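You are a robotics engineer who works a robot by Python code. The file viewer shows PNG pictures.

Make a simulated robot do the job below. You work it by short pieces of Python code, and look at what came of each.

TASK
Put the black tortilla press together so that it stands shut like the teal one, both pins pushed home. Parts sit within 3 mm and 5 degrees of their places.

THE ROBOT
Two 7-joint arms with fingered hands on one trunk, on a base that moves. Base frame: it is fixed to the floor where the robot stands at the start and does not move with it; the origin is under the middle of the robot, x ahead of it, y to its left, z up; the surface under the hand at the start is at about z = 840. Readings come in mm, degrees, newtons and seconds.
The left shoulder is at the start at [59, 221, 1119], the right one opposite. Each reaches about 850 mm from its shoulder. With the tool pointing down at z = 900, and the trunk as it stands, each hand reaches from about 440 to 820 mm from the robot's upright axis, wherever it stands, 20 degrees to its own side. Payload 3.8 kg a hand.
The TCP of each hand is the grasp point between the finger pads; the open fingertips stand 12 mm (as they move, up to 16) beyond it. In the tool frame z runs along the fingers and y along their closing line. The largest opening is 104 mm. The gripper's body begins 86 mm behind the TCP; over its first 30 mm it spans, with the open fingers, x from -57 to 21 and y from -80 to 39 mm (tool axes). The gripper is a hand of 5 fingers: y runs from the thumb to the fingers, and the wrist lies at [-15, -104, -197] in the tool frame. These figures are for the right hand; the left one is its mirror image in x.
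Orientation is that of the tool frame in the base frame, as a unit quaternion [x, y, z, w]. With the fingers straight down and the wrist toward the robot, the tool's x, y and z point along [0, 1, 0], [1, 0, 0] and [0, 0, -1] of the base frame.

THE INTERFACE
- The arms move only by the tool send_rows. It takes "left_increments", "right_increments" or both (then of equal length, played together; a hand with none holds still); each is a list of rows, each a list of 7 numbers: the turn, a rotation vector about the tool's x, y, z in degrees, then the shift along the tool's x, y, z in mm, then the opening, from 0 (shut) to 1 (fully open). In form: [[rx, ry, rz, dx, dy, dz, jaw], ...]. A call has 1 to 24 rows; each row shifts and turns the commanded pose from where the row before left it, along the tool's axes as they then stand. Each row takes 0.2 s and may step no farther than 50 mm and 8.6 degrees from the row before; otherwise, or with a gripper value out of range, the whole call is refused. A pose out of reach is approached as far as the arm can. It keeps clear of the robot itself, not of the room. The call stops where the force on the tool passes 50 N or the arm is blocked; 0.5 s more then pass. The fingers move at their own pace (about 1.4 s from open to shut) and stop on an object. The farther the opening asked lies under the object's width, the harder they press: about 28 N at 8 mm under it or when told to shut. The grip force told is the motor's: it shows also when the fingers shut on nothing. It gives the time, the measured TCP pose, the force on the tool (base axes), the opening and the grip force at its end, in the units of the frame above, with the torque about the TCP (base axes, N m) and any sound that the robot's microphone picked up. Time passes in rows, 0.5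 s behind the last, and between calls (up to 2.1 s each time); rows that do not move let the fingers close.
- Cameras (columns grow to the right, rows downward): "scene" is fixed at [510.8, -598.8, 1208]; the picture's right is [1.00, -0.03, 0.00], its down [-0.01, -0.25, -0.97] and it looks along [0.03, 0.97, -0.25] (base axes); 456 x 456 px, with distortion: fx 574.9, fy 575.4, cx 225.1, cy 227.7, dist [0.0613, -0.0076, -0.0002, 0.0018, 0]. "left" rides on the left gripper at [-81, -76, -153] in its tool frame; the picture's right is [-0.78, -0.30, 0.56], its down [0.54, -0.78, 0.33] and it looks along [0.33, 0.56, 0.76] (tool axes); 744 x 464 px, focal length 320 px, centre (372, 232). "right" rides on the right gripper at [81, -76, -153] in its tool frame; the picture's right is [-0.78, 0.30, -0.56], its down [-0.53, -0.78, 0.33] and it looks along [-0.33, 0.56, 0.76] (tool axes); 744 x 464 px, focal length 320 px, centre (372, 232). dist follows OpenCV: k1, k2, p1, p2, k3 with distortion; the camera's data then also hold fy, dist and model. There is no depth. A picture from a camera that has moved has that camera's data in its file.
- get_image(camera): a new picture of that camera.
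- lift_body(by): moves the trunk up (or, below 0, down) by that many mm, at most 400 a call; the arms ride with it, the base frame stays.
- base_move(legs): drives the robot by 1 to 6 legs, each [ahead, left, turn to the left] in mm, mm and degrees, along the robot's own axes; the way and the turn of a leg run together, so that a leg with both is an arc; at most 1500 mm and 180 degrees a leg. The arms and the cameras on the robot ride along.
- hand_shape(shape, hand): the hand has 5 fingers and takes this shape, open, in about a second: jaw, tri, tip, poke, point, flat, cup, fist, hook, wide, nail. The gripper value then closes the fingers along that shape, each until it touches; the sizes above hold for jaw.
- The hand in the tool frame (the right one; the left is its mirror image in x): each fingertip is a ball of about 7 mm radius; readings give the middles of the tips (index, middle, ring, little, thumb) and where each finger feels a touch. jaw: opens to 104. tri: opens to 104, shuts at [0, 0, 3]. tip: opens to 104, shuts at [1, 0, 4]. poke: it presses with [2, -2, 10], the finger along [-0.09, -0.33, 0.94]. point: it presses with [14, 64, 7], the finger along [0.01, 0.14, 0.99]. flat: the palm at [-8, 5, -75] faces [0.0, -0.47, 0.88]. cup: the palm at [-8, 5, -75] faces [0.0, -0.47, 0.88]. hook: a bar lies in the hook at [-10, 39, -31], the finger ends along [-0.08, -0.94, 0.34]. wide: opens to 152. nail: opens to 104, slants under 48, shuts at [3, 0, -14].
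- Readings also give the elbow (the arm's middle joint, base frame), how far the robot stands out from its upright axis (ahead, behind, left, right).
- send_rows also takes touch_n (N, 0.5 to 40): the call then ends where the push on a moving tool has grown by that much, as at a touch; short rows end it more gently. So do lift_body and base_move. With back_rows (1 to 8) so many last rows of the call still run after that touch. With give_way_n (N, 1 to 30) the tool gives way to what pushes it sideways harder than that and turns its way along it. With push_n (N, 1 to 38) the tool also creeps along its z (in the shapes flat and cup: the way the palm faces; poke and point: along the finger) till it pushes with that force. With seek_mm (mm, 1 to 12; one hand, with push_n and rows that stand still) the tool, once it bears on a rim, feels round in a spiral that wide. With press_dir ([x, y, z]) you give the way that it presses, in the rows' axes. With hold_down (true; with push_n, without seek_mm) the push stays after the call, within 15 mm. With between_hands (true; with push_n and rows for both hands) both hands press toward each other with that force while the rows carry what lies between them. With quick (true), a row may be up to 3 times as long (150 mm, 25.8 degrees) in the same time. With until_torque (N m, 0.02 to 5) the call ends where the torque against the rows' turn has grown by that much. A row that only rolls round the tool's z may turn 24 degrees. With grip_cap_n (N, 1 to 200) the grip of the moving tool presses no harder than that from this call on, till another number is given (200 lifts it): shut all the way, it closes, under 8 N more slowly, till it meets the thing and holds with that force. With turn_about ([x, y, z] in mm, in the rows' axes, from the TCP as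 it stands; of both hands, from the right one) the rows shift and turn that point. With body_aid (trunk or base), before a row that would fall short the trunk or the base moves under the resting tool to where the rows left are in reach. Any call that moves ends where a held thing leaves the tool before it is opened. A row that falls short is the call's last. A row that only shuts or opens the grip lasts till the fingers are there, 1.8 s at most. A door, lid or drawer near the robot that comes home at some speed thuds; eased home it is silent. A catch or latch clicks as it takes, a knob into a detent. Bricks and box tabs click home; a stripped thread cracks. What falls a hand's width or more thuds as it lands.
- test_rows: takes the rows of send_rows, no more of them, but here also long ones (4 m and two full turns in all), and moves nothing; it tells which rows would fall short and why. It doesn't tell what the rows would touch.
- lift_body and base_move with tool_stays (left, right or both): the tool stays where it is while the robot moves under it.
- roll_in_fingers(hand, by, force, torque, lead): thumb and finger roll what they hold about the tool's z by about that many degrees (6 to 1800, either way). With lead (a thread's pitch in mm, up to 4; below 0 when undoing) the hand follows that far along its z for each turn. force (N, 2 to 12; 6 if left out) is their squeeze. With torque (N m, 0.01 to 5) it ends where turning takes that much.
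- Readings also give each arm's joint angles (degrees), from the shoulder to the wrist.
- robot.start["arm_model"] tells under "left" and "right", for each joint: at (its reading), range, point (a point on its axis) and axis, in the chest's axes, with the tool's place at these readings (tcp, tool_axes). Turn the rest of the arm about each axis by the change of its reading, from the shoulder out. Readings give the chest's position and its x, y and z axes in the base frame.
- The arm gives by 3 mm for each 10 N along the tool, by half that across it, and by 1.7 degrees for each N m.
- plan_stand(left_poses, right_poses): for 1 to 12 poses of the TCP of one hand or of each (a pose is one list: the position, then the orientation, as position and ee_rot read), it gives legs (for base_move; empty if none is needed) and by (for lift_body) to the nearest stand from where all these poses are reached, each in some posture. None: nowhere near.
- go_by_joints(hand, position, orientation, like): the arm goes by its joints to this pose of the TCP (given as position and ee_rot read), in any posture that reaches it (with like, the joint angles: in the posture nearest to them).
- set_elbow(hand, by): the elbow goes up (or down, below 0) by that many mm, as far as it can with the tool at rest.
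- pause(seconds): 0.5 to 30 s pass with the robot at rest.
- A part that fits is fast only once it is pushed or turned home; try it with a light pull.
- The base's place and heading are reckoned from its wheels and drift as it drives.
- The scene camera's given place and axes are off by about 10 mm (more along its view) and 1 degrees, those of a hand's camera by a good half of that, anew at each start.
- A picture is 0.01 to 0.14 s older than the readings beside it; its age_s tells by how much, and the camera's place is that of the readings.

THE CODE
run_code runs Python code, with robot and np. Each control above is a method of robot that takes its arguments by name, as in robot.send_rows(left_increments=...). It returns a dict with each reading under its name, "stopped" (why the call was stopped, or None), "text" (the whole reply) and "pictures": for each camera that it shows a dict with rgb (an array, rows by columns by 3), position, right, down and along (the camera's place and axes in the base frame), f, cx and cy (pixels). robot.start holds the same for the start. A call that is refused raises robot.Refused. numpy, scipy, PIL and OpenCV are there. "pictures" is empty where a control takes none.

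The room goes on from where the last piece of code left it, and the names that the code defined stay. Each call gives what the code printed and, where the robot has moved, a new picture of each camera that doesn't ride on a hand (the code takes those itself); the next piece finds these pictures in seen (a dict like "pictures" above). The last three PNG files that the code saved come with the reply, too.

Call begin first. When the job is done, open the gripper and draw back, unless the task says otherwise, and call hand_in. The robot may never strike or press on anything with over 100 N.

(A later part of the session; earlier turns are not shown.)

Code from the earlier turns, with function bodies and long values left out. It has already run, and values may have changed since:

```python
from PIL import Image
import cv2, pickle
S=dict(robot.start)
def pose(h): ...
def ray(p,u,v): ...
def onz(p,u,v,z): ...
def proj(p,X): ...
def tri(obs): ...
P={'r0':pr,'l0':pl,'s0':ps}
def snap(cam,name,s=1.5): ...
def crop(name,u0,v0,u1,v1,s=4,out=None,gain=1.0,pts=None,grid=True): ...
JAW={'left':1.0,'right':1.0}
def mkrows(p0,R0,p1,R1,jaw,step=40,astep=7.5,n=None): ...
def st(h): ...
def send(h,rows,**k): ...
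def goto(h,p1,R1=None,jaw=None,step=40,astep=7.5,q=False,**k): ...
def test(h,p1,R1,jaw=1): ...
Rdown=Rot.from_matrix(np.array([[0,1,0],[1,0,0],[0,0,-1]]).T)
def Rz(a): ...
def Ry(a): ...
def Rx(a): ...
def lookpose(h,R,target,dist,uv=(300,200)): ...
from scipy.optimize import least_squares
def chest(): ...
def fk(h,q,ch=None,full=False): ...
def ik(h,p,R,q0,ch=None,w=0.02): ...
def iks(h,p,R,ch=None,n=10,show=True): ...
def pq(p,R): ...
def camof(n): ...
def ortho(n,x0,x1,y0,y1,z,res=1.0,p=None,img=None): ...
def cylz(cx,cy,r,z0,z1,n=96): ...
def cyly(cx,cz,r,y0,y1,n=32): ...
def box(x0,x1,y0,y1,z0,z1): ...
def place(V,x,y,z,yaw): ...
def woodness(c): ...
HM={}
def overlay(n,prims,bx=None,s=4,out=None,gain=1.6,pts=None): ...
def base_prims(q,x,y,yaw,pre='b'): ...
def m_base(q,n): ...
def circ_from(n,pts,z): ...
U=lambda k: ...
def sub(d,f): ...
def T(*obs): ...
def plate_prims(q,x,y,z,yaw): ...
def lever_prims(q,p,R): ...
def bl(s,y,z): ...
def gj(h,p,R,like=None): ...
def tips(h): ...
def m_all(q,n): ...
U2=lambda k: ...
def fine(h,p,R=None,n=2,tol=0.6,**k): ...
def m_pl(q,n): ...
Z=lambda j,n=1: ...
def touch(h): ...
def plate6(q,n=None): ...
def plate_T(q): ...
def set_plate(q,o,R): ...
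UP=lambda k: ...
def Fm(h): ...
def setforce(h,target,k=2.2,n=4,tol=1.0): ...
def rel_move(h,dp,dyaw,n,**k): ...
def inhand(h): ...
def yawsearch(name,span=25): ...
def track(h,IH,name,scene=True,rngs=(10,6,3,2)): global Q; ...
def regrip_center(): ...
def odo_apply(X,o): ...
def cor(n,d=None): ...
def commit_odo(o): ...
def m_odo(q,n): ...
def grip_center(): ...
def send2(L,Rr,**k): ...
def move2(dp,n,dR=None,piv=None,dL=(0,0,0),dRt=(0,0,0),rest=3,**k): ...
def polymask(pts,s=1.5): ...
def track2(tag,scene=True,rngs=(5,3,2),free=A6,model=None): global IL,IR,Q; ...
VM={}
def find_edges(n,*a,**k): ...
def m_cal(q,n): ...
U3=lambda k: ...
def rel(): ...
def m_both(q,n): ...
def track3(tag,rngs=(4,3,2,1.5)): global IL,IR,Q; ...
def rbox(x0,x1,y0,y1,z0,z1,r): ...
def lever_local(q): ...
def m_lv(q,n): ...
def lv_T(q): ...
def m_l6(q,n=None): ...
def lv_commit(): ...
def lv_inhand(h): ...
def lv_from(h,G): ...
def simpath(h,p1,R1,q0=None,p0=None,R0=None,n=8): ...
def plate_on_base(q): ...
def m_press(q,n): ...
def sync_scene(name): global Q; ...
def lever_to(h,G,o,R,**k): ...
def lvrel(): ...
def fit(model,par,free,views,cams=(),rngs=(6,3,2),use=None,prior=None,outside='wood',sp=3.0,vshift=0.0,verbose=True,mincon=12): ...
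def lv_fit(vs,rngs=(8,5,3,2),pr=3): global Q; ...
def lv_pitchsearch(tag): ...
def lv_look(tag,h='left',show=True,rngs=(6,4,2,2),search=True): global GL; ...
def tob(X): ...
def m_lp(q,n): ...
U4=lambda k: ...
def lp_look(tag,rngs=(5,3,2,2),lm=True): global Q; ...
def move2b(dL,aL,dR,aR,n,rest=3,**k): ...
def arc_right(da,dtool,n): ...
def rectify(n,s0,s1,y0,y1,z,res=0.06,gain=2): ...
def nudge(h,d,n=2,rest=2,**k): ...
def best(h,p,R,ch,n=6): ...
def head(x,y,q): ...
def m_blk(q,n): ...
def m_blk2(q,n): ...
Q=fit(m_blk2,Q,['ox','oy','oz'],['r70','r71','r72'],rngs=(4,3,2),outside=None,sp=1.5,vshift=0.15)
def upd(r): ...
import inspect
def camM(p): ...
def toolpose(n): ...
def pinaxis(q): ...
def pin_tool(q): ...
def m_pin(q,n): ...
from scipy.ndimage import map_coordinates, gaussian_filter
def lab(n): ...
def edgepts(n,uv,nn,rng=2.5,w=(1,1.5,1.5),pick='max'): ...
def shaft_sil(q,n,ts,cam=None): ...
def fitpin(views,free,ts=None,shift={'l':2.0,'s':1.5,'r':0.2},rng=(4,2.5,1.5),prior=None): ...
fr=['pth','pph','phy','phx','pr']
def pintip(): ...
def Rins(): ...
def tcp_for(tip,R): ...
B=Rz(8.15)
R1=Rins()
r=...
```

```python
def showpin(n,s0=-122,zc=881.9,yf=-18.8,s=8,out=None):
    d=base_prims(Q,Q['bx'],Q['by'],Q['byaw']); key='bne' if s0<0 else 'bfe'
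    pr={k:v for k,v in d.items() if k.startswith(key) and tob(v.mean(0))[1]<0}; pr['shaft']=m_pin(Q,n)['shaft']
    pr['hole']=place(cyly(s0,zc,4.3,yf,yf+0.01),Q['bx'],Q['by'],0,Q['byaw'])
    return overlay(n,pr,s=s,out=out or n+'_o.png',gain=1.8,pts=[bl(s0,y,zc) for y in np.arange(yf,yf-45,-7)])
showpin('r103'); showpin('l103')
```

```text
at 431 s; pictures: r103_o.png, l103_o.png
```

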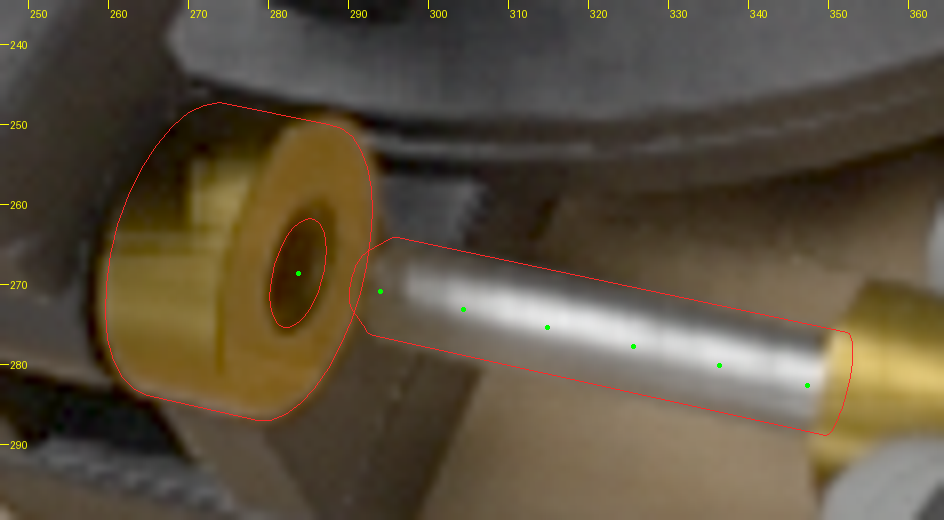

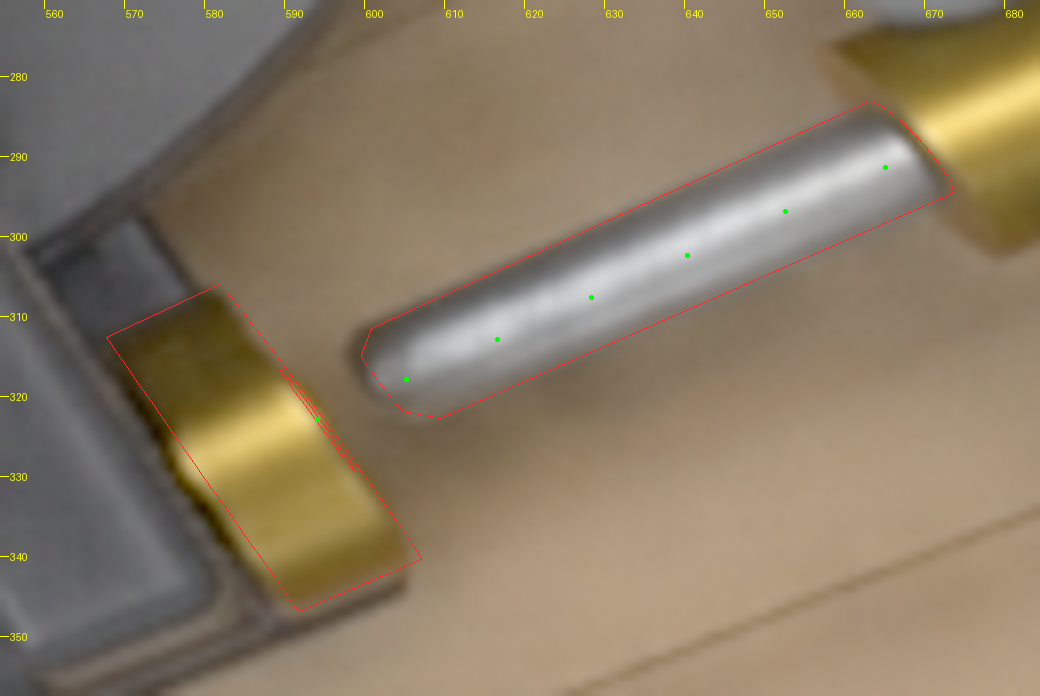

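```python
F0=Fm('right')
def feed(ytip,s0,zc,R1,tn=4,step=2.5):
    p,R=pose('right'); tgt=tcp_for(bl(s0,ytip,zc),R1)
    r=send('right',mkrows(p,R,tgt,R1,JAW['right'],step=step,astep=2),touch_n=tn); stp=r['stopped']
    F=Fm('right'); print('tip',tob(pintip()[0]),'F',B.inv().apply(F-F0).round(1),'w',S['right_width'],stp); return stp
for y in [-21,-17,-13]:
    if feed(y,-121.8,882.5,R1): break
snap('right','r104',0); snap('left','l104',0); showpin('r104'); showpin('l104'); touch('right')
```

```text
tip [-120.6  -19.8  882.1] F [-0.2 -0.3  0.4] w 14.0 None
tip [-122.6  -16.8  884. ] F [ 0.   0.2 -0.2] w 14.6 None
tip [-121.6  -13.4  882.1] F [-0.4 -0.2  0.6] w 14.6 None
right tips [[0.8, 12.5, 3.1], [-8.5, -2.3, -58.4], [-24.6, -3.3, -66.5], [-37.3, -5.0, -70.9], [-0.6, -12.4, 2.2]] touch [[-0.7, 8.3, 4.0], None, None, None, [-0.4, -7.6, 3.4]]
at 437 s; pictures: scene, r104_o.png, l104_o.png
```

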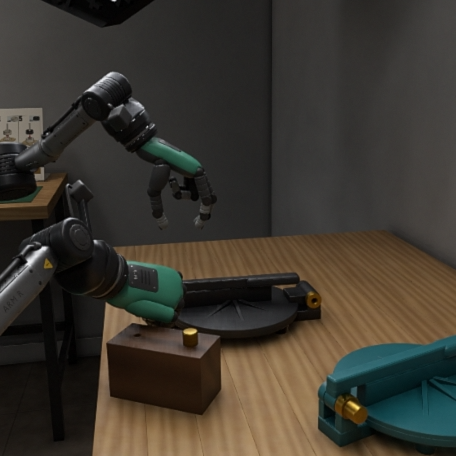

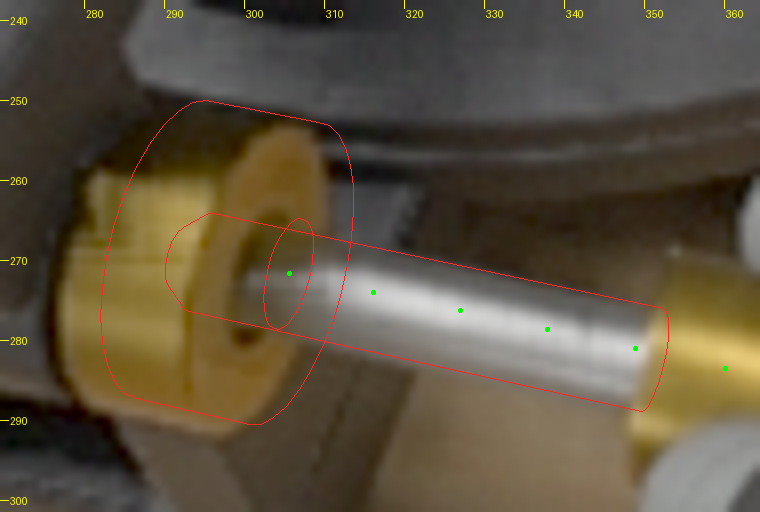

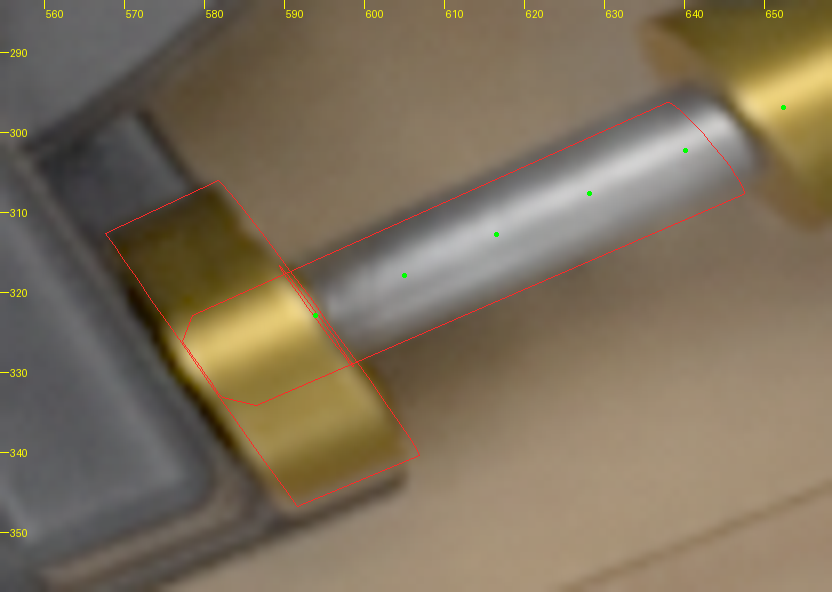

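```python
for y in [-9,-5,-1,3]:
    if feed(y,-122.0,882.3,R1): break
snap('right','r105',0); snap('left','l105',0); showpin('r105'); showpin('l105'); touch('right')
```

```text
tip [-122.1   -8.7  881.7] F [-0.2 -0.6  0.3] w 14.6 None
tip [-121.9   -6.3  882.6] F [-0.7 -3.   1.1] w 14.6 None
tip [-121.    -4.3  883. ] F [-0.7 -1.8  1.8] w 14.6 stopped in row 3 (right hand): the force on the tool changed by as much as was asked; the commanded pose now lies on the row's line, as far along as the tool got
right tips [[0.8, 12.5, 3.1], [-8.5, -2.3, -58.4], [-24.6, -3.3, -66.5], [-37.3, -5.0, -70.9], [0.9, -13.1, 1.9]] touch [[0.2, 7.7, 3.9], None, None, None, [0.9, -7.9, 4.3]]
at 442 s; pictures: scene, r105_o.png, l105_o.png
```

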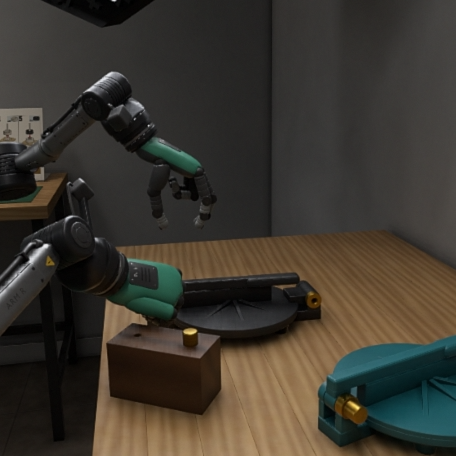

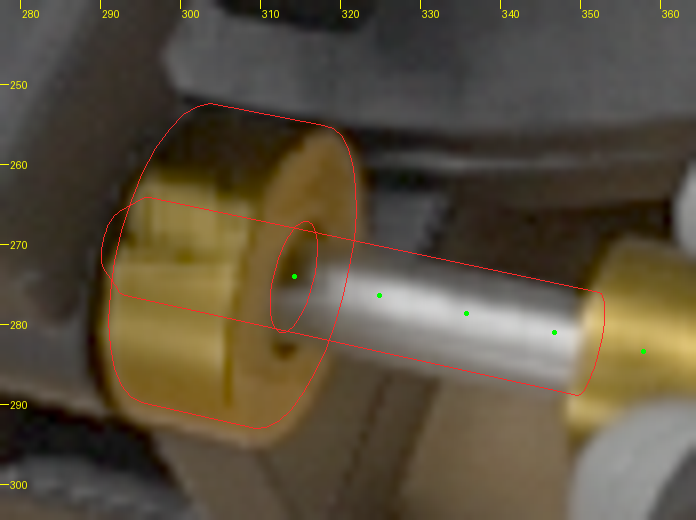

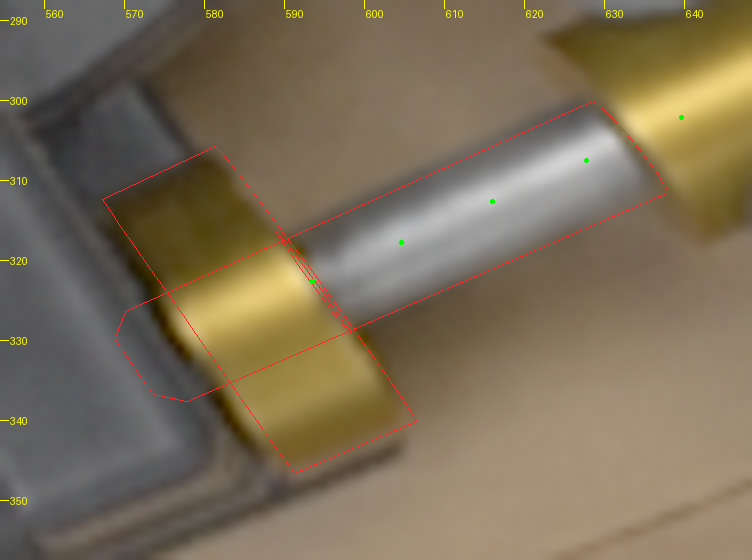

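```python
def blend(n1,n2,bx,s=3,out='a.png',gain=1.8):
    a=[crop(n,*bx,s=s,out=out,gain=gain) for n in(n1,n2)]
    g=[np.array(i.convert('L')) for i in a]; Image.fromarray(np.stack([g[0],g[1],g[1]],2)).save(out)
blend('l103','l105',(380,90,660,380),s=3.5)
```

```text
at 442 s; pictures: a.png
```

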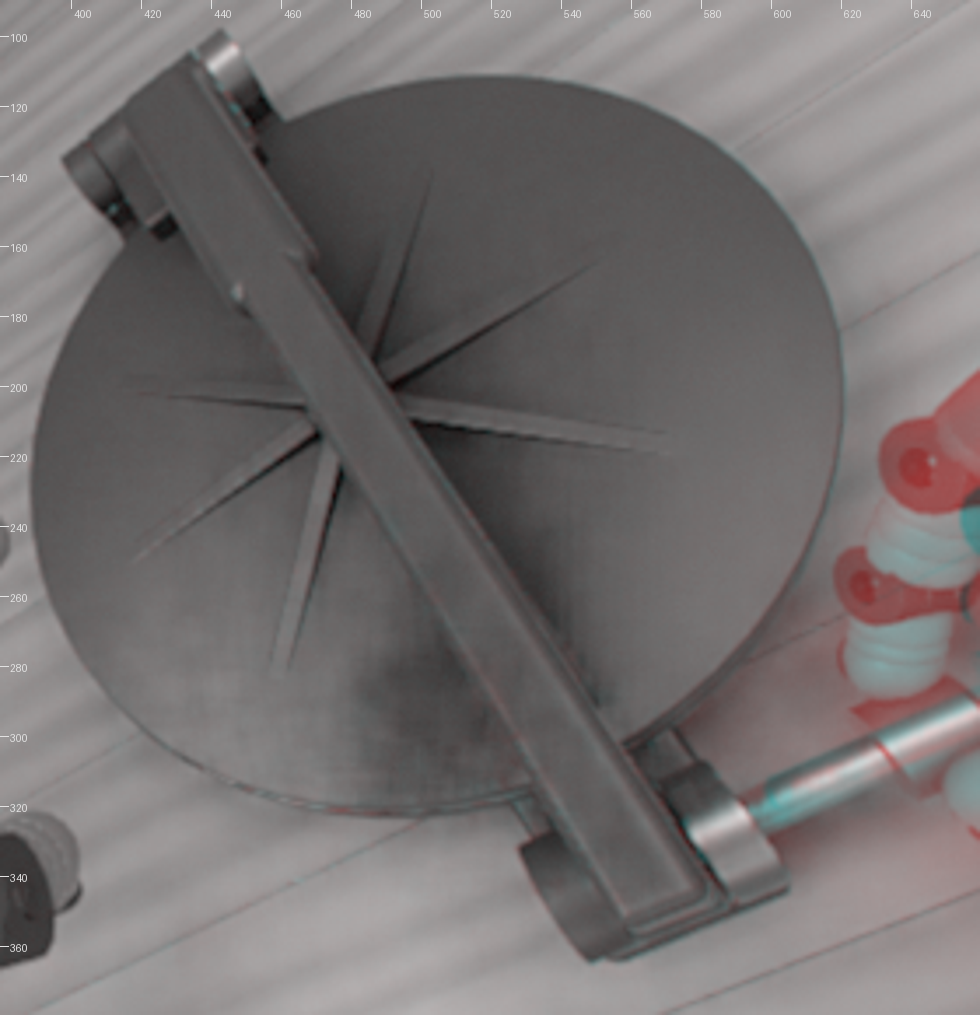

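```python
for y in [0,4]:
    if feed(y,-121.7,883.3,R1,tn=6): break
snap('right','r106',0); snap('left','l106',0); showpin('r106'); showpin('l106'); touch('right'); print(S['text'][-600:])
```

```text
tip [-121.7   -3.6  884.4] F [-0.9 -7.2  2.3] w 14.6 None
tip [-121.7    0.   882.9] F [-0.6 -5.1  2.2] w 14.6 stopped in row 4 (right hand): the force on the tool changed by as much as was asked; the commanded pose now lies on the row's line, as far along as the tool got
right tips [[0.8, 12.5, 3.1], [-8.5, -2.3, -58.4], [-24.6, -3.3, -66.5], [-37.3, -5.0, -70.9], [1.4, -13.2, 2.2]] touch [[0.3, 8.4, 3.9], None, None, None, [-0.2, -8.0, 2.8]]
t_contact_force: [0.3, 0.0, -0.3]
right_torque: [-0.02, 0.0, -0.01]
right_width: 103.7
right_gripper_force: 0.0
right_shape: jaw
right_fingertips: [[5.7, 57.7, 2.9], [-11.2, 58.6, 3.9], [-28.3, 58.8, 0.4], [-42.8, 56.9, -18.9], [0.0, -59.2, 1.9]]
right_joint angles: [106.1, 24.1, -65.1, 96.5, -117.2, 103.0, -116.9]
right_elbow: [332.5, -318.4, 1161.0]
trunk travel left (down, up): [-200.0, 256.0]
robot x, y, heading: [-3.5, -2.1, -0.1]
stands out: [614.0, 316.0, 573.0, 388.0]
chest position: [20.5, 0.4, 1126.0]
chest axes: [[0.9851, 0.0, -0.1721], [0.0, 1.0, -0.0001], [0.1721, 0.0001, 0.9851]]
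at 446 s; pictures: scene, r106_o.png, l106_o.png
```

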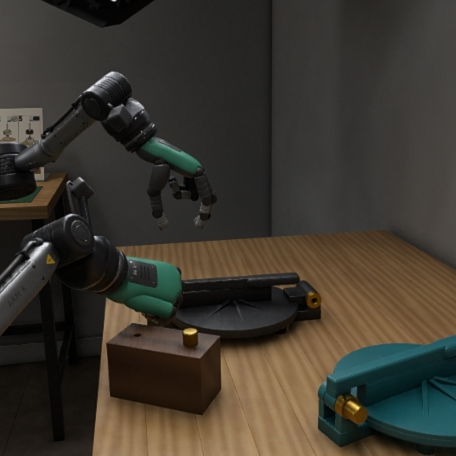

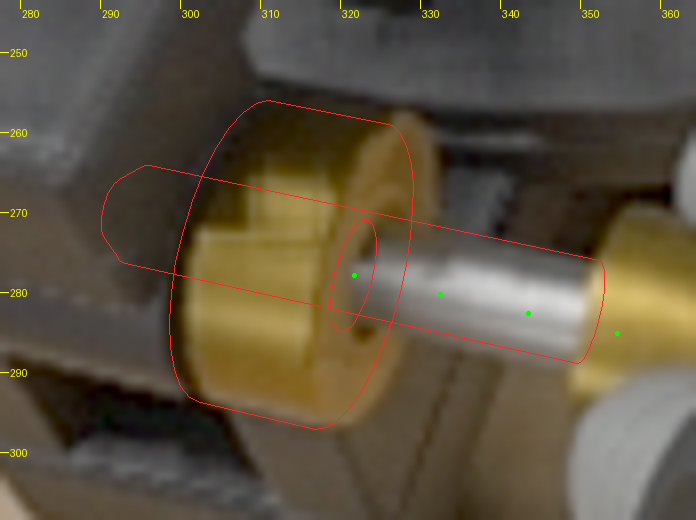

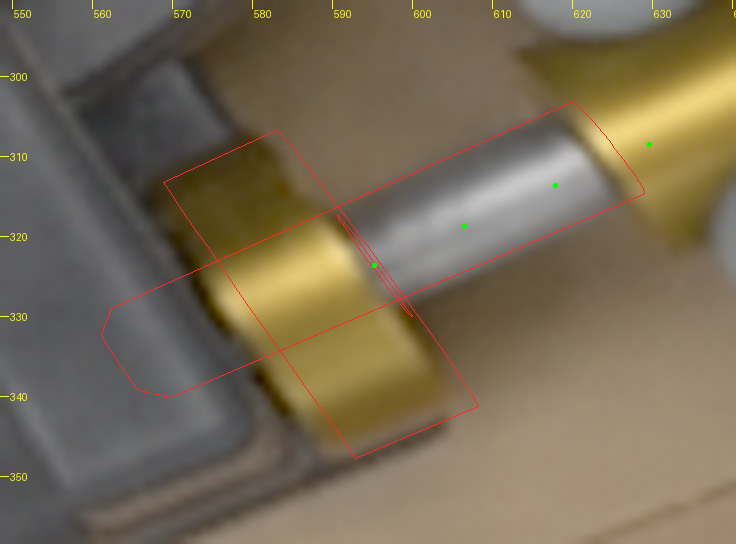

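```python
def align(n1,n2,box):
    g=[cv2.cvtColor(P[n]['rgb'],cv2.COLOR_RGB2GRAY).astype(np.float32) for n in(n1,n2)]
    u0,v0,u1,v1=box; a=[x[v0:v1,u0:u1] for x in g]; a=[(x-gaussian_filter(x,6)) for x in a]
    W=np.eye(2,3,dtype=np.float32); cc,W=cv2.findTransformECC(a[0],a[1],W,cv2.MOTION_TRANSLATION); return W[:,2].round(2),round(cc,2)
for nm,bx in dict(table=(420,370,600,420),table2=(620,20,740,120),discL=(380,180,420,300),discR=(570,120,630,220),ear=(520,320,590,370),far=(390,90,460,160)).items():
    print(nm,align('l103','l106',bx))
blend('l103','l106',(380,90,660,380),s=3.5)
```

```text
table (array([-0.3, -0.2], dtype=float32), 0.98)
table2 (array([-0.3,  0.1], dtype=float32), 0.99)
discL (array([-0.3,  0.2], dtype=float32), 1.0)
discR (array([-1.2,  0.1], dtype=float32), 0.97)
ear (array([-1.1,  0. ], dtype=float32), 0.99)
far (array([-0.3,  0.4], dtype=float32), 0.99)
at 446 s; pictures: a.png
```

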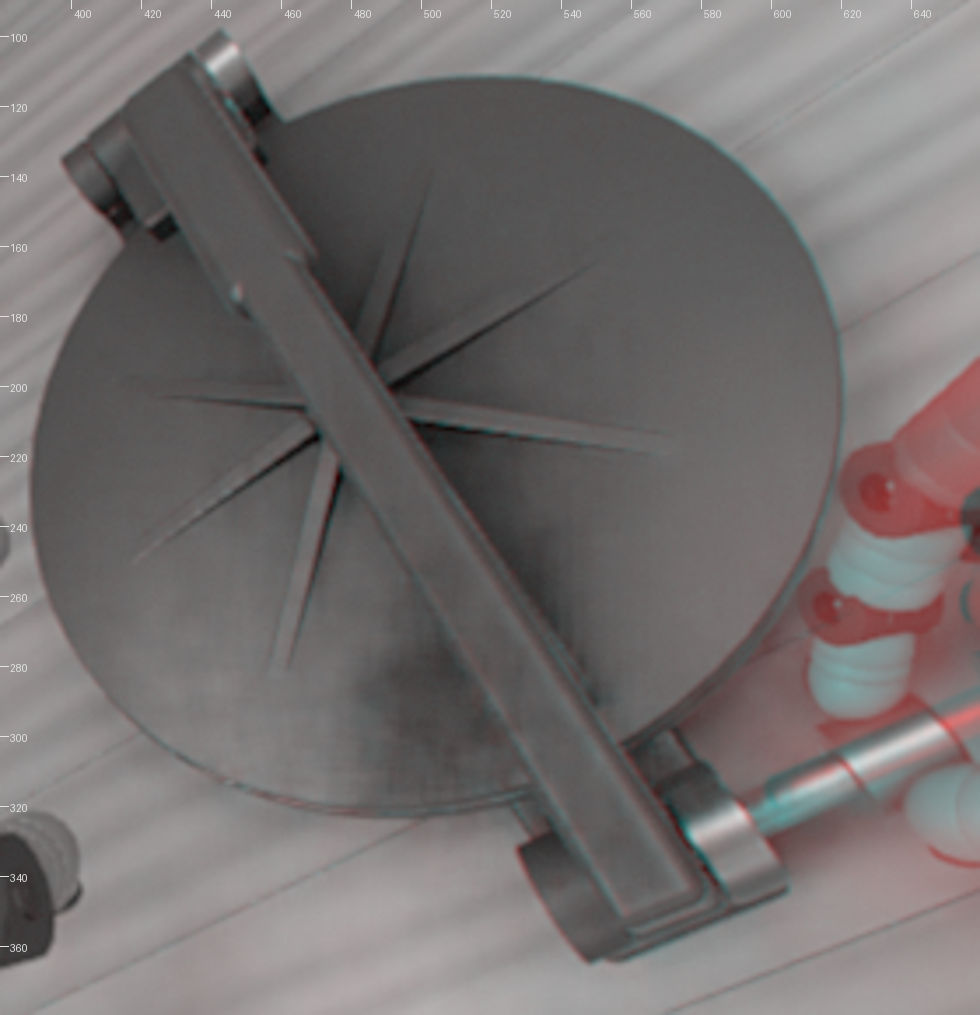

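```python
for y in [4,8,12]:
    if feed(y,-121.9,883.6,R1,tn=6): break
snap('right','r107',0); snap('left','l107',0); showpin('r107'); showpin('l107'); touch('right')
for nm,bx in dict(table=(420,370,600,420),ear=(520,320,570,370),far=(390,90,460,160)).items():
    print(nm,align('l103','l107',bx))
```

```text
tip [-122.4    4.7  882.3] F [-1.7 -9.4  1.4] w 14.6 None
tip [-123.7   10.3  884.7] F [ 0.  -3.9  0.7] w 14.5 None
tip [-121.3   12.8  885.9] F [-1.2 -0.9  2.9] w 12.5 None
right tips [[1.1, 10.2, 2.5], [-8.5, -2.3, -58.4], [-24.6, -3.3, -66.5], [-37.3, -5.0, -70.9], [2.7, -11.8, 1.2]] touch [[-0.6, 5.4, 5.7], None, None, None, [0.9, -7.6, 5.2]]
table (array([-1. , -0.3], dtype=float32), 0.95)
ear (array([-15. ,   1.8], dtype=float32), 0.82)
far (array([ 1.2, -1.5], dtype=float32), 0.93)
at 451 s; pictures: scene, r107_o.png, l107_o.png
```

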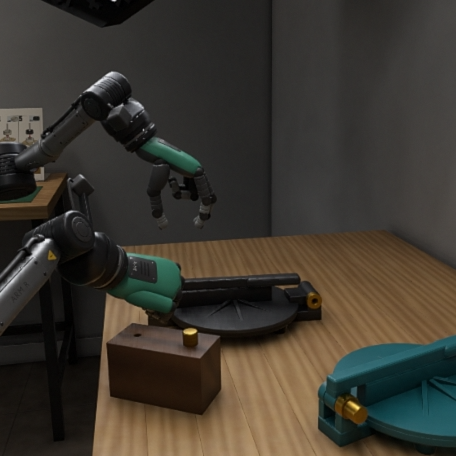

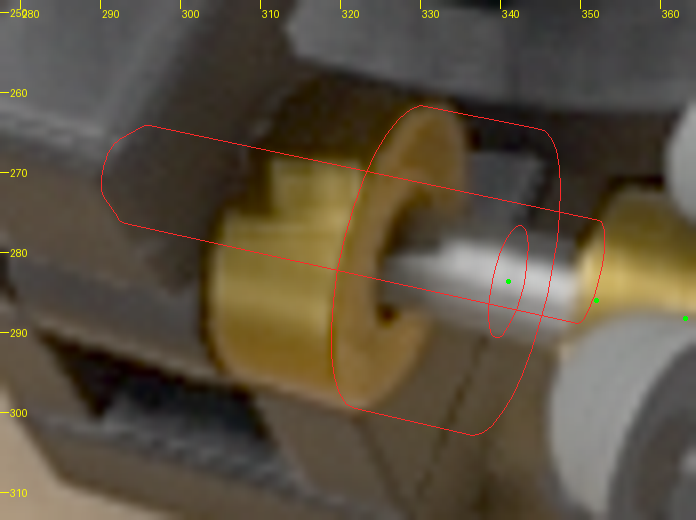

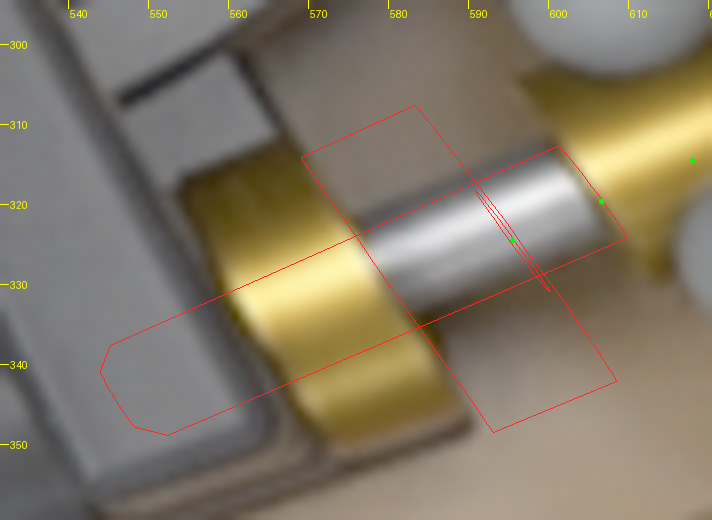

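```python
for j in [0.14,0.2,0.3,0.4]: send('right',Z(j,2))
st('right'); 
p,R=pose('right'); goto('right',p+B.apply([0,-25,25]),R,step=6,touch_n=4)
snap('right','r108'); snap('left','l108')
p,R=pose('right'); goto('right',p+B.apply([0,-30,70]),R,step=15)
snap('scene','s108',0); crop('s108',130,265,340,350,s=5,out='a.png',gain=1.8)
```

```text
right pos [413.9 197.9 887. ] F [0.1, 0.0, 1.2] T [0.01, -0.01, 0.02] w 42.1 gf 0.0 stopped None t 456.6
right pos [416.8 172.  911.6] F [-0.5, 0.0, 0.4] T [0.02, 0.03, -0.03] w 42.2 gf 0.1 stopped None t 458.5
   err [-0.6 -1.2 -0.4] ang 0.0
right pos [421.4 143.5 982.4] F [0.2, -0.1, -0.1] T [0.01, 0.02, 0.0] w 42.2 gf 0.2 stopped None t 460.0
   err [0.3 1.2 0.8] ang 0.2
at 460 s; pictures: scene, r108.png, l108.png, a.png
```

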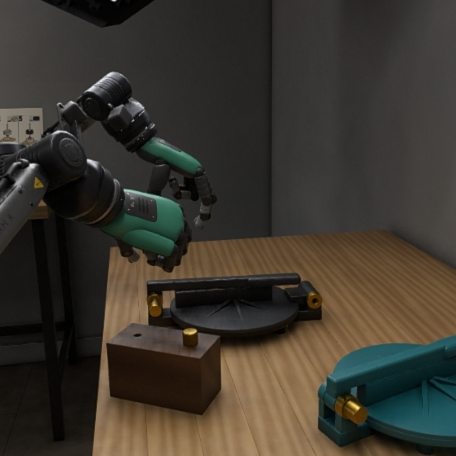

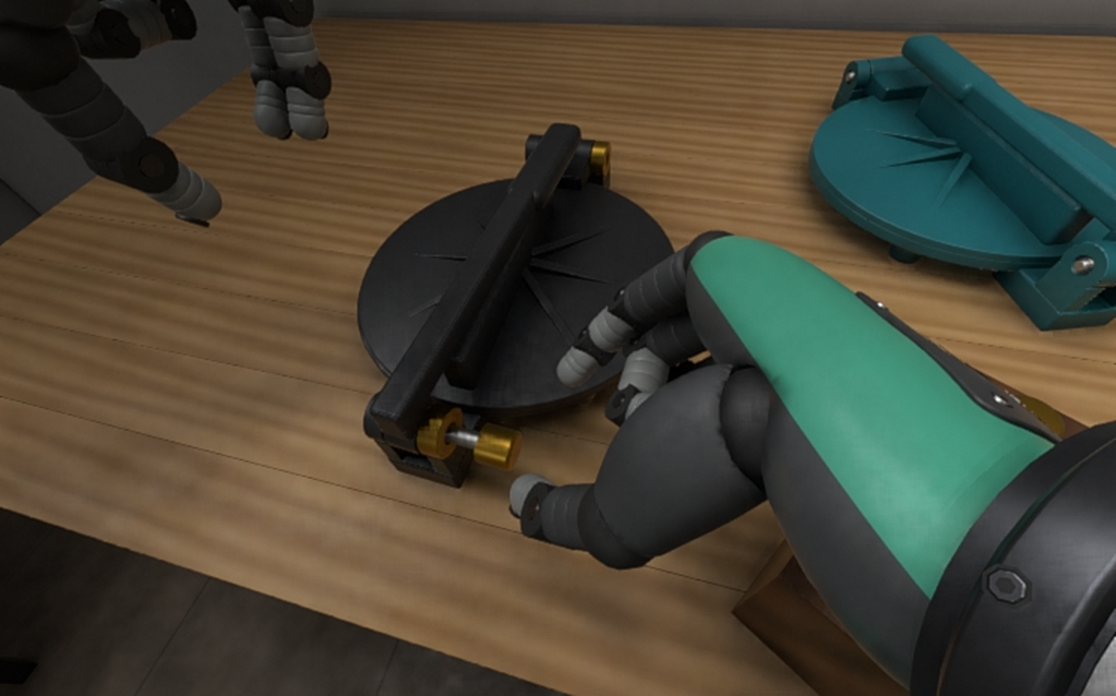

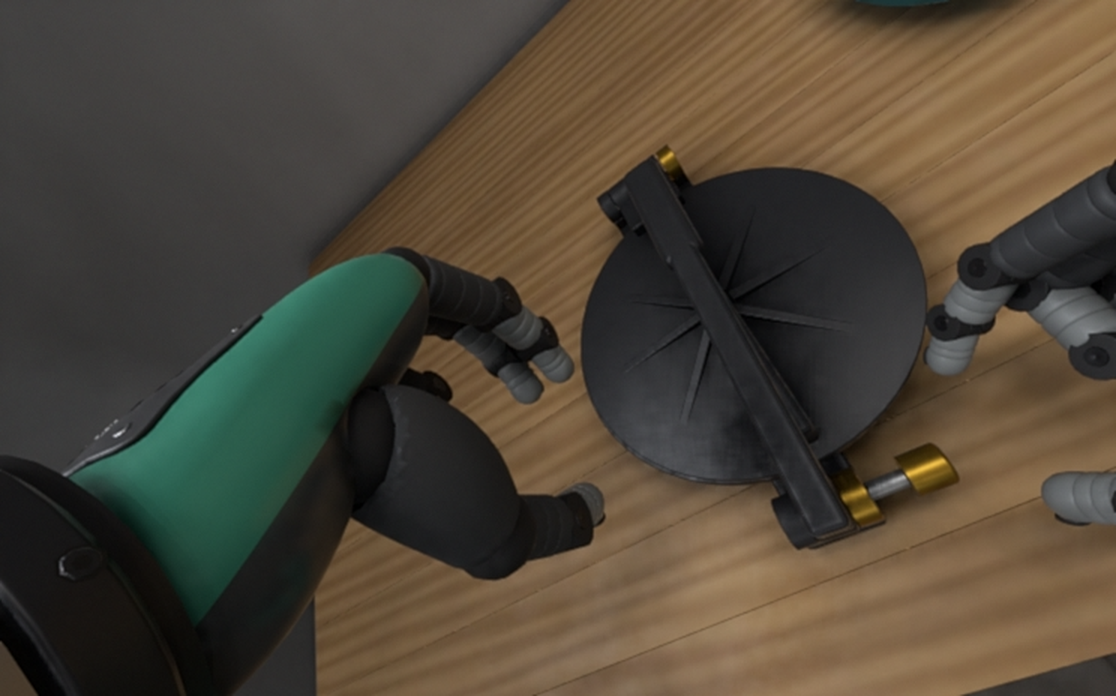

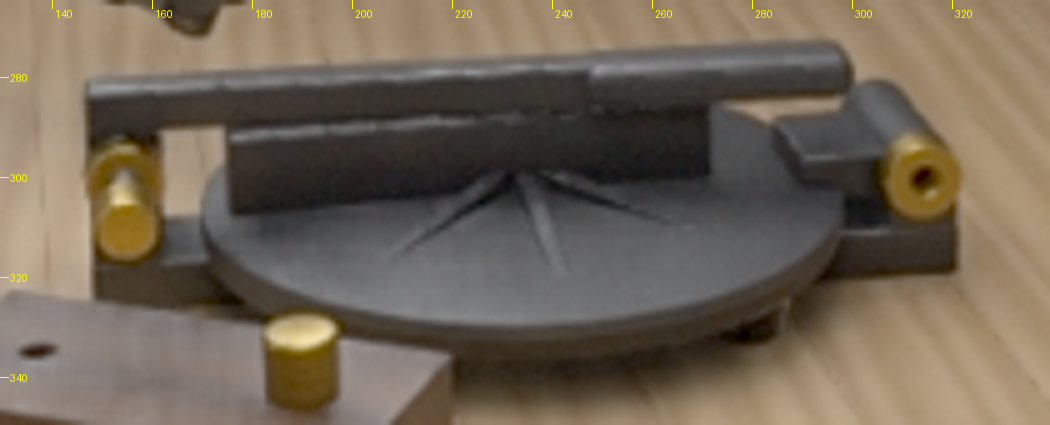

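```python
crop('l108',375,85,650,380,s=3.8,out='a.png',gain=2.2)
crop('r108',230,70,460,335,s=4,out='b.png',gain=2.2)
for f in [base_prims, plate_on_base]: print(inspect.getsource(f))
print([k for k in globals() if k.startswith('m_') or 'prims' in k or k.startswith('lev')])
```

```text
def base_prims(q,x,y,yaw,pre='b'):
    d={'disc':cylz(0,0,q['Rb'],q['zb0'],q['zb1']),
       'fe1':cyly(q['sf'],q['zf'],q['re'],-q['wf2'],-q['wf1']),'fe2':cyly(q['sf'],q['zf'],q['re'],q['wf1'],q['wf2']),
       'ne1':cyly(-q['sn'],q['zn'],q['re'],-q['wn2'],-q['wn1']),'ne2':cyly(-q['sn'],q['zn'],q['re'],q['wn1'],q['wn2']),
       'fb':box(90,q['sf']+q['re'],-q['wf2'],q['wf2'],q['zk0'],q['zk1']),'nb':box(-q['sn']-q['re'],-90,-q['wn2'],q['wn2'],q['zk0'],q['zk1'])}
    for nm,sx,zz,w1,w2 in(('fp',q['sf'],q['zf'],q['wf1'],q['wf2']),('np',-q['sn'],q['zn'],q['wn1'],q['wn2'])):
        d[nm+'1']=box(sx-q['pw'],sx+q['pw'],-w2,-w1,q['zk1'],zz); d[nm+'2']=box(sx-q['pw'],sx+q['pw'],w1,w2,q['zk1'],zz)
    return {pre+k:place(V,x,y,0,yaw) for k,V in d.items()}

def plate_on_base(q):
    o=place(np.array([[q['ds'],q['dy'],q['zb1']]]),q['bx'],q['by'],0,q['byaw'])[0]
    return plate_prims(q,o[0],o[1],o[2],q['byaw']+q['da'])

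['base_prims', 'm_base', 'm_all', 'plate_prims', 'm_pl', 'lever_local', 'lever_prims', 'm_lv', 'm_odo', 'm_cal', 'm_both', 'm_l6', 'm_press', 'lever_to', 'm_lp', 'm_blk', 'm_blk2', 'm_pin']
at 460 s; pictures: a.png, b.png
```

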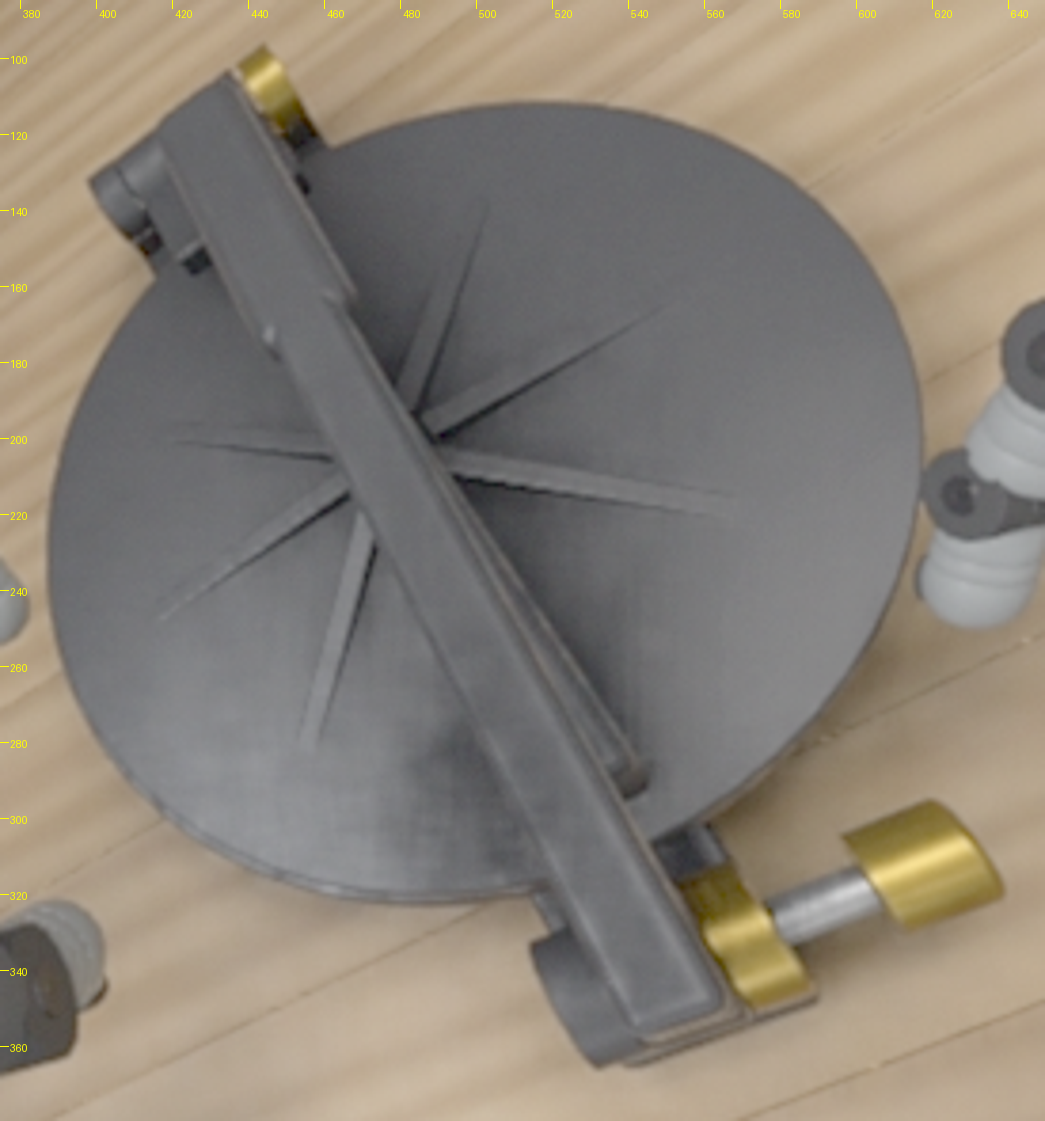

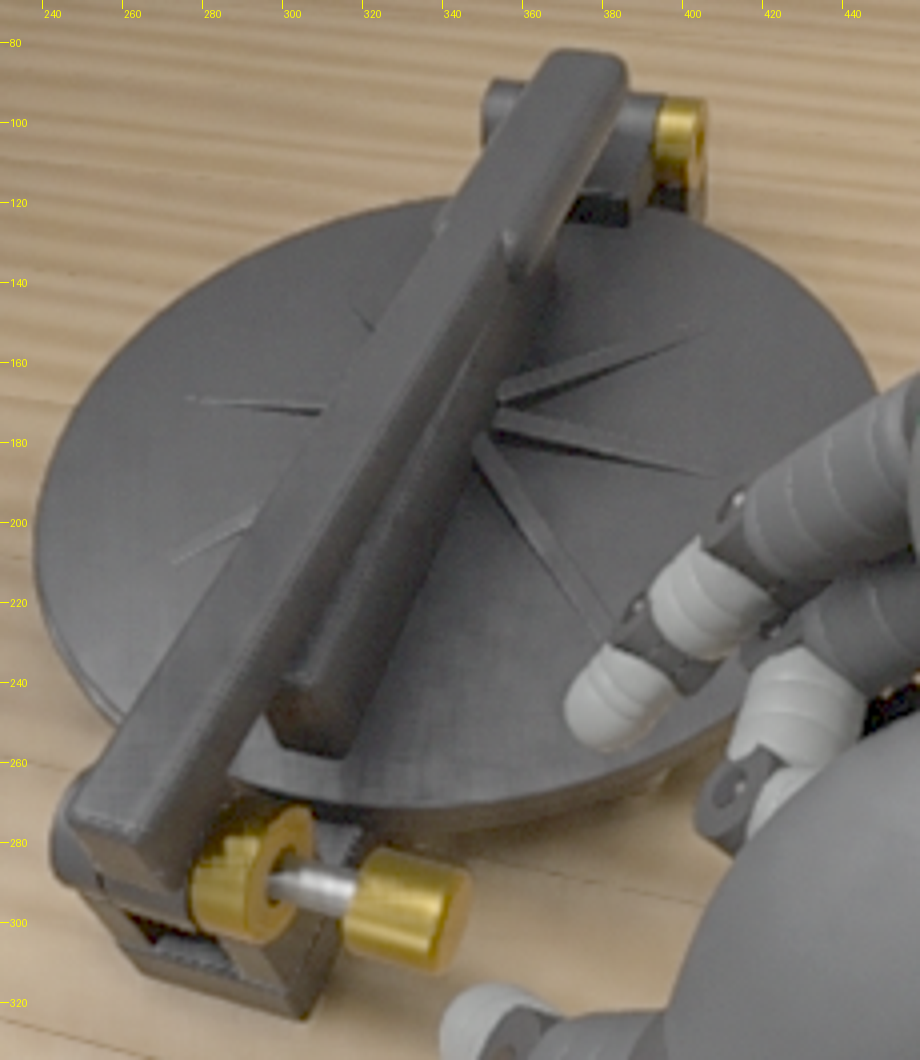

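```python
Q.update(bx=527.5,by=256.5,byaw=5.3,ds=0.5,dy=-3,da=2.0)
UB=lambda k:k in('bfe1','bfe2','bne1','bne2','bfb','bnb','pdisc','bdisc')
def m_pr2(q,n):
    d=m_press(q,n); d.update({k:place(V,q['bx'],q['by'],0,q['byaw']) for k,V in {'lev':box(-133,105,-12,12,895,909)}.items()}); return d
for n in ['l108','r108']:
    q=fit(m_pr2,Q,['bx','by','byaw','ds','dy'],[n],rngs=(5,3,2,1.5),use=UB,sp=1.5)
q=fit(m_pr2,Q,['bx','by','byaw','ds','dy'],['l108','r108'],rngs=(5,3,2,1.5),use=UB,sp=1.5,vshift=1.0)
Q.update({k:q[k] for k in ['bx','by','byaw','ds','dy']})
for n in ['l108','r108']:
    overlay(n,{k:v for k,v in m_press(Q,n).items() if k in('bfe1','bfe2','bne1','bne2','pdisc','bdisc','pribtop','plug')},s=3.8,out=n+'_o.png',gain=2.2)
```

```text
{'l108': (147, 0.17)} {'bx': 530.31, 'by': 258.42, 'byaw': 5.79, 'ds': 0.5, 'dy': -3.0} 
{'r108': (265, 0.11)} {'bx': 528.92, 'by': 257.22, 'byaw': 5.68, 'ds': -0.46, 'dy': -3.82} 
{'l108': (154, 0.17), 'r108': (262, 0.11)} {'bx': 529.62, 'by': 257.47, 'byaw': 5.68, 'ds': 0.47, 'dy': -3.6} {'l108': [-1.5, -0.6], 'r108': [-0.2, 0.8]}
at 460 s; pictures: l108_o.png, r108_o.png
```

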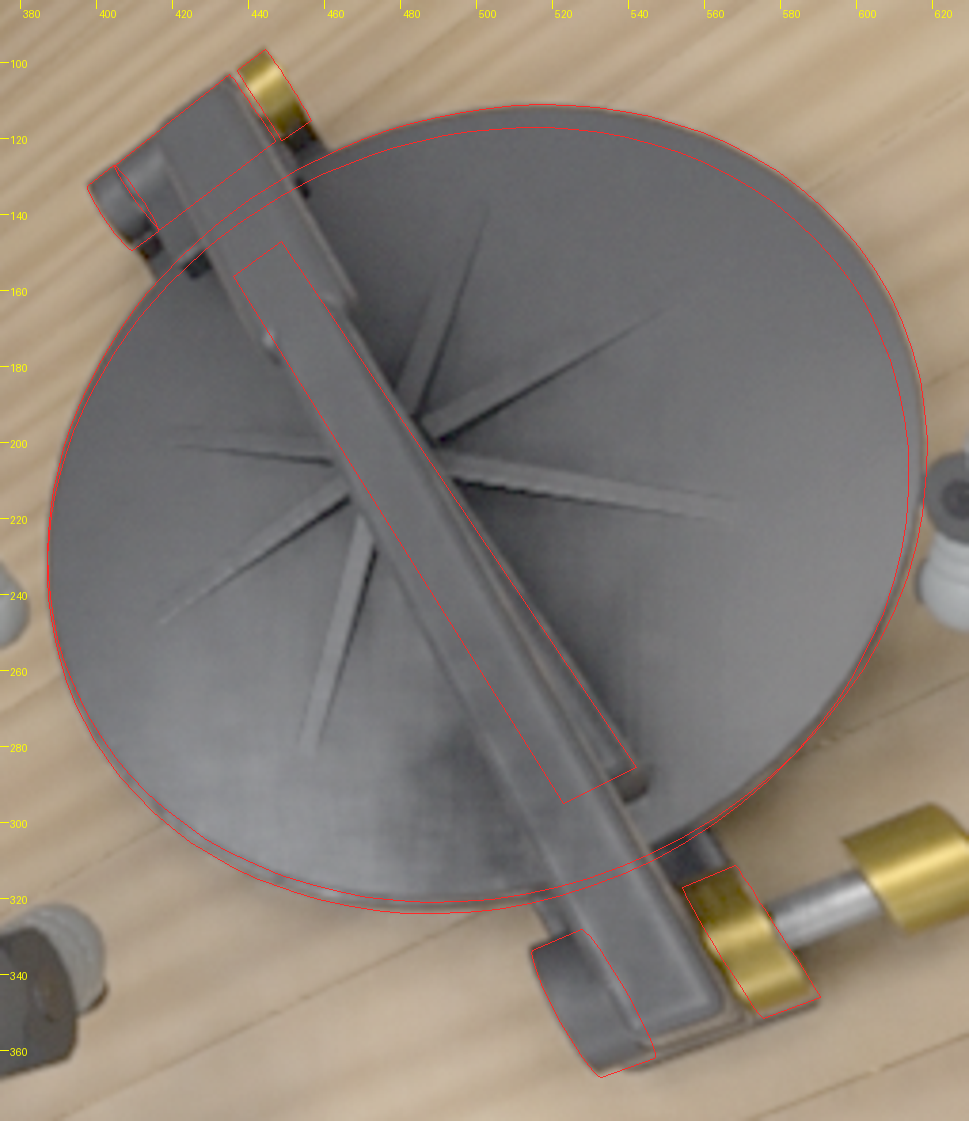

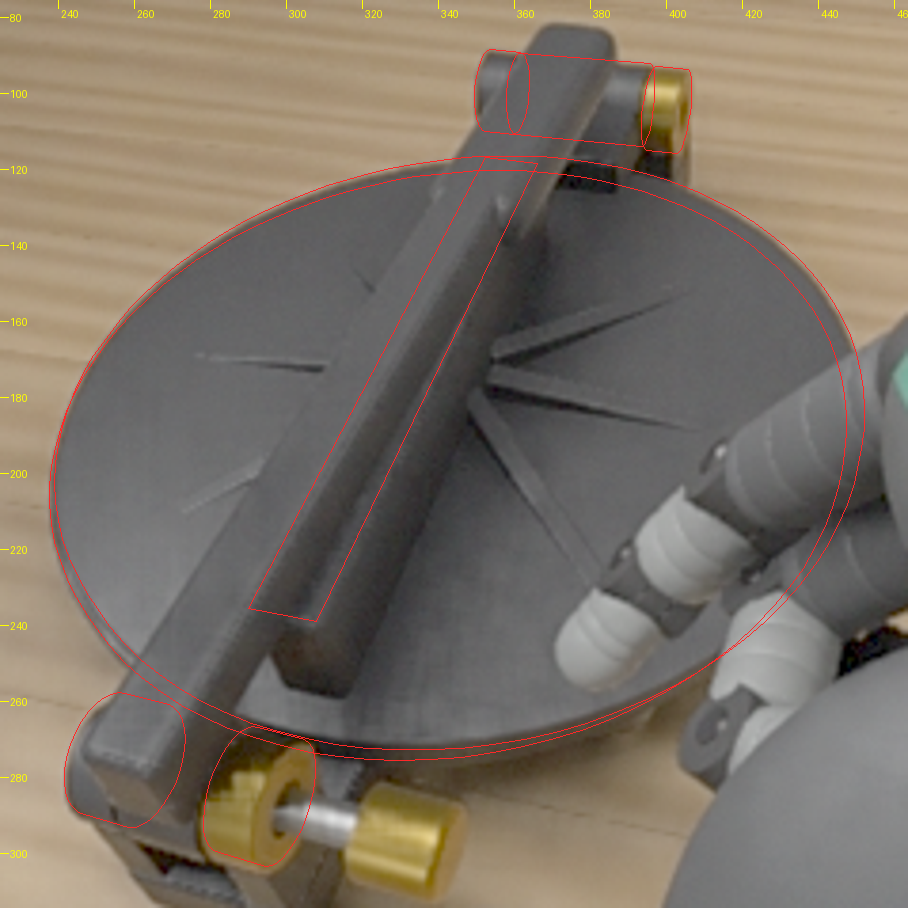

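```python
Q.update(da=1.8); B=Rz(Q['byaw'])
goto('left',bl(-70,125,1020),Rz(8)*Rdown,step=15)
Rc=Rz(90+Q['byaw'])*Rdown
pc=bl(-123.3,-16,885)
iks('right',pc,Rc); print(S['right_joint angles'])
q=simpath('right',pc+[0,0,90],Rc,n=8); simpath('right',pc,Rc,q0=q,p0=pc+[0,0,90],R0=Rc,n=2)
upd(robot.hand_shape(shape='tri',hand='right')); JAW['right']=1; touch('right')
```

```text
left pos [ 446.8  374.2 1020.4] F [-1.2, -0.2, 0.3] T [-0.08, 0.0, 0.01] w 41.6 gf 0.2 stopped None t 461.5
   err [-0.8 -0.7  0.4] ang 0.2
  q [ 98.6  -0.1 -93.3  65.7 -68.8  55.  142.8] margin 23 elbow [ 273.4 -159.9 1103.5]
  q [ 87.8  -0.9 -77.8  65.7  93.6 -64.5 -34.8] margin 22 elbow [ 267.5 -156.2 1056.9]
  q [ 76.5  -5.2 -61.   65.7  75.8 -75.3 -35.8] margin 18 elbow [ 251.3 -137.8 1010.8]
[73.6, 26.0, -61.0, 111.8, 47.5, -66.7, 83.6]
   [ 80.  27. -66. 108.  56. -60.  72.] e 0.0 m 36 [ 242. -297. 1029.]
   [ 84.  25. -70. 103.  65. -55.  57.] e 0.0 m 41 [ 250. -290. 1047.]
   [ 86.  22. -70.  98.  72. -55.  40.] e 0.0 m 45 [ 256. -274. 1053.]
   [ 88.  18. -71.  92.  80. -56.  24.] e 0.0 m 41 [ 263. -255. 1061.]
   [ 90.  14. -72.  86.  87. -59.   9.] e 0.0 m 37 [ 269. -233. 1071.]
   [ 93.   9. -73.  79.  92. -62.  -5.] e 0.0 m 32 [ 273. -209. 1083.]
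   [ 96.   4. -75.  72.  98. -65. -19.] e 0.0 m 27 [ 275. -183. 1098.]
   [ 99.  -1. -78.  65. 103. -69. -32.] e 0.0 m 22 [ 273. -155. 1115.]
   [ 93.  -1. -77.  66.  97. -67. -33.] e 0.0 m 22 [ 272. -156. 1083.]
   [ 88.  -1. -78.  66.  94. -65. -35.] e 0.0 m 22 [ 268. -156. 1057.]
right tips [[7.7, 57.0, 2.7], [-9.3, 54.7, 3.2], [-26.2, -7.2, -55.0], [-35.7, -8.2, -62.4], [0.0, -58.3, 2.0]] touch None
at 462 s; pictures: scene
```

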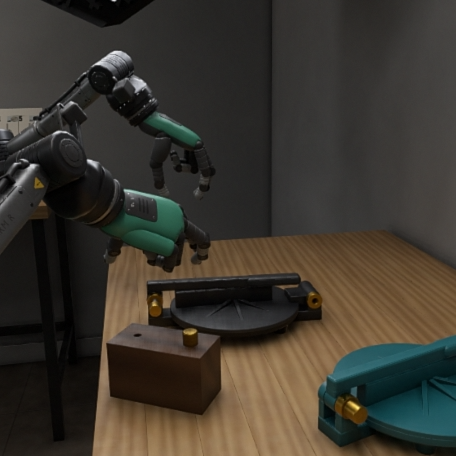

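```python
pc=bl(-122.4,-16,885)
send('right',Z(0.85,3))
goto('right',pc+[0,0,75],Rc,step=15,astep=6)
touch('right'); print(np.array([tob(x) for x in tips('right')]))
snap('right','r109'); snap('left','l109')
```

```text
right pos [408.8 229.5 959. ] F [0.0, -0.2, -1.3] T [0.01, 0.0, -0.02] w 88.3 gf 0.1 stopped None t 469.0
   err [-0.6  0.1 -1. ] ang 0.6
right tips [[8.7, 51.4, 3.8], [-7.9, 51.0, 4.0], [-24.1, -7.4, -56.6], [-35.7, -8.2, -62.4], [-0.2, -52.7, 3.1]] touch None
[[-131.5   35.5  955.1]
 [-114.9   35.1  954.8]
 [ -98.5  -23.2 1015.4]
 [ -86.8  -24.  1021.1]
 [-123.1  -68.6  956.1]]
at 469 s; pictures: scene, r109.png, l109.png
```

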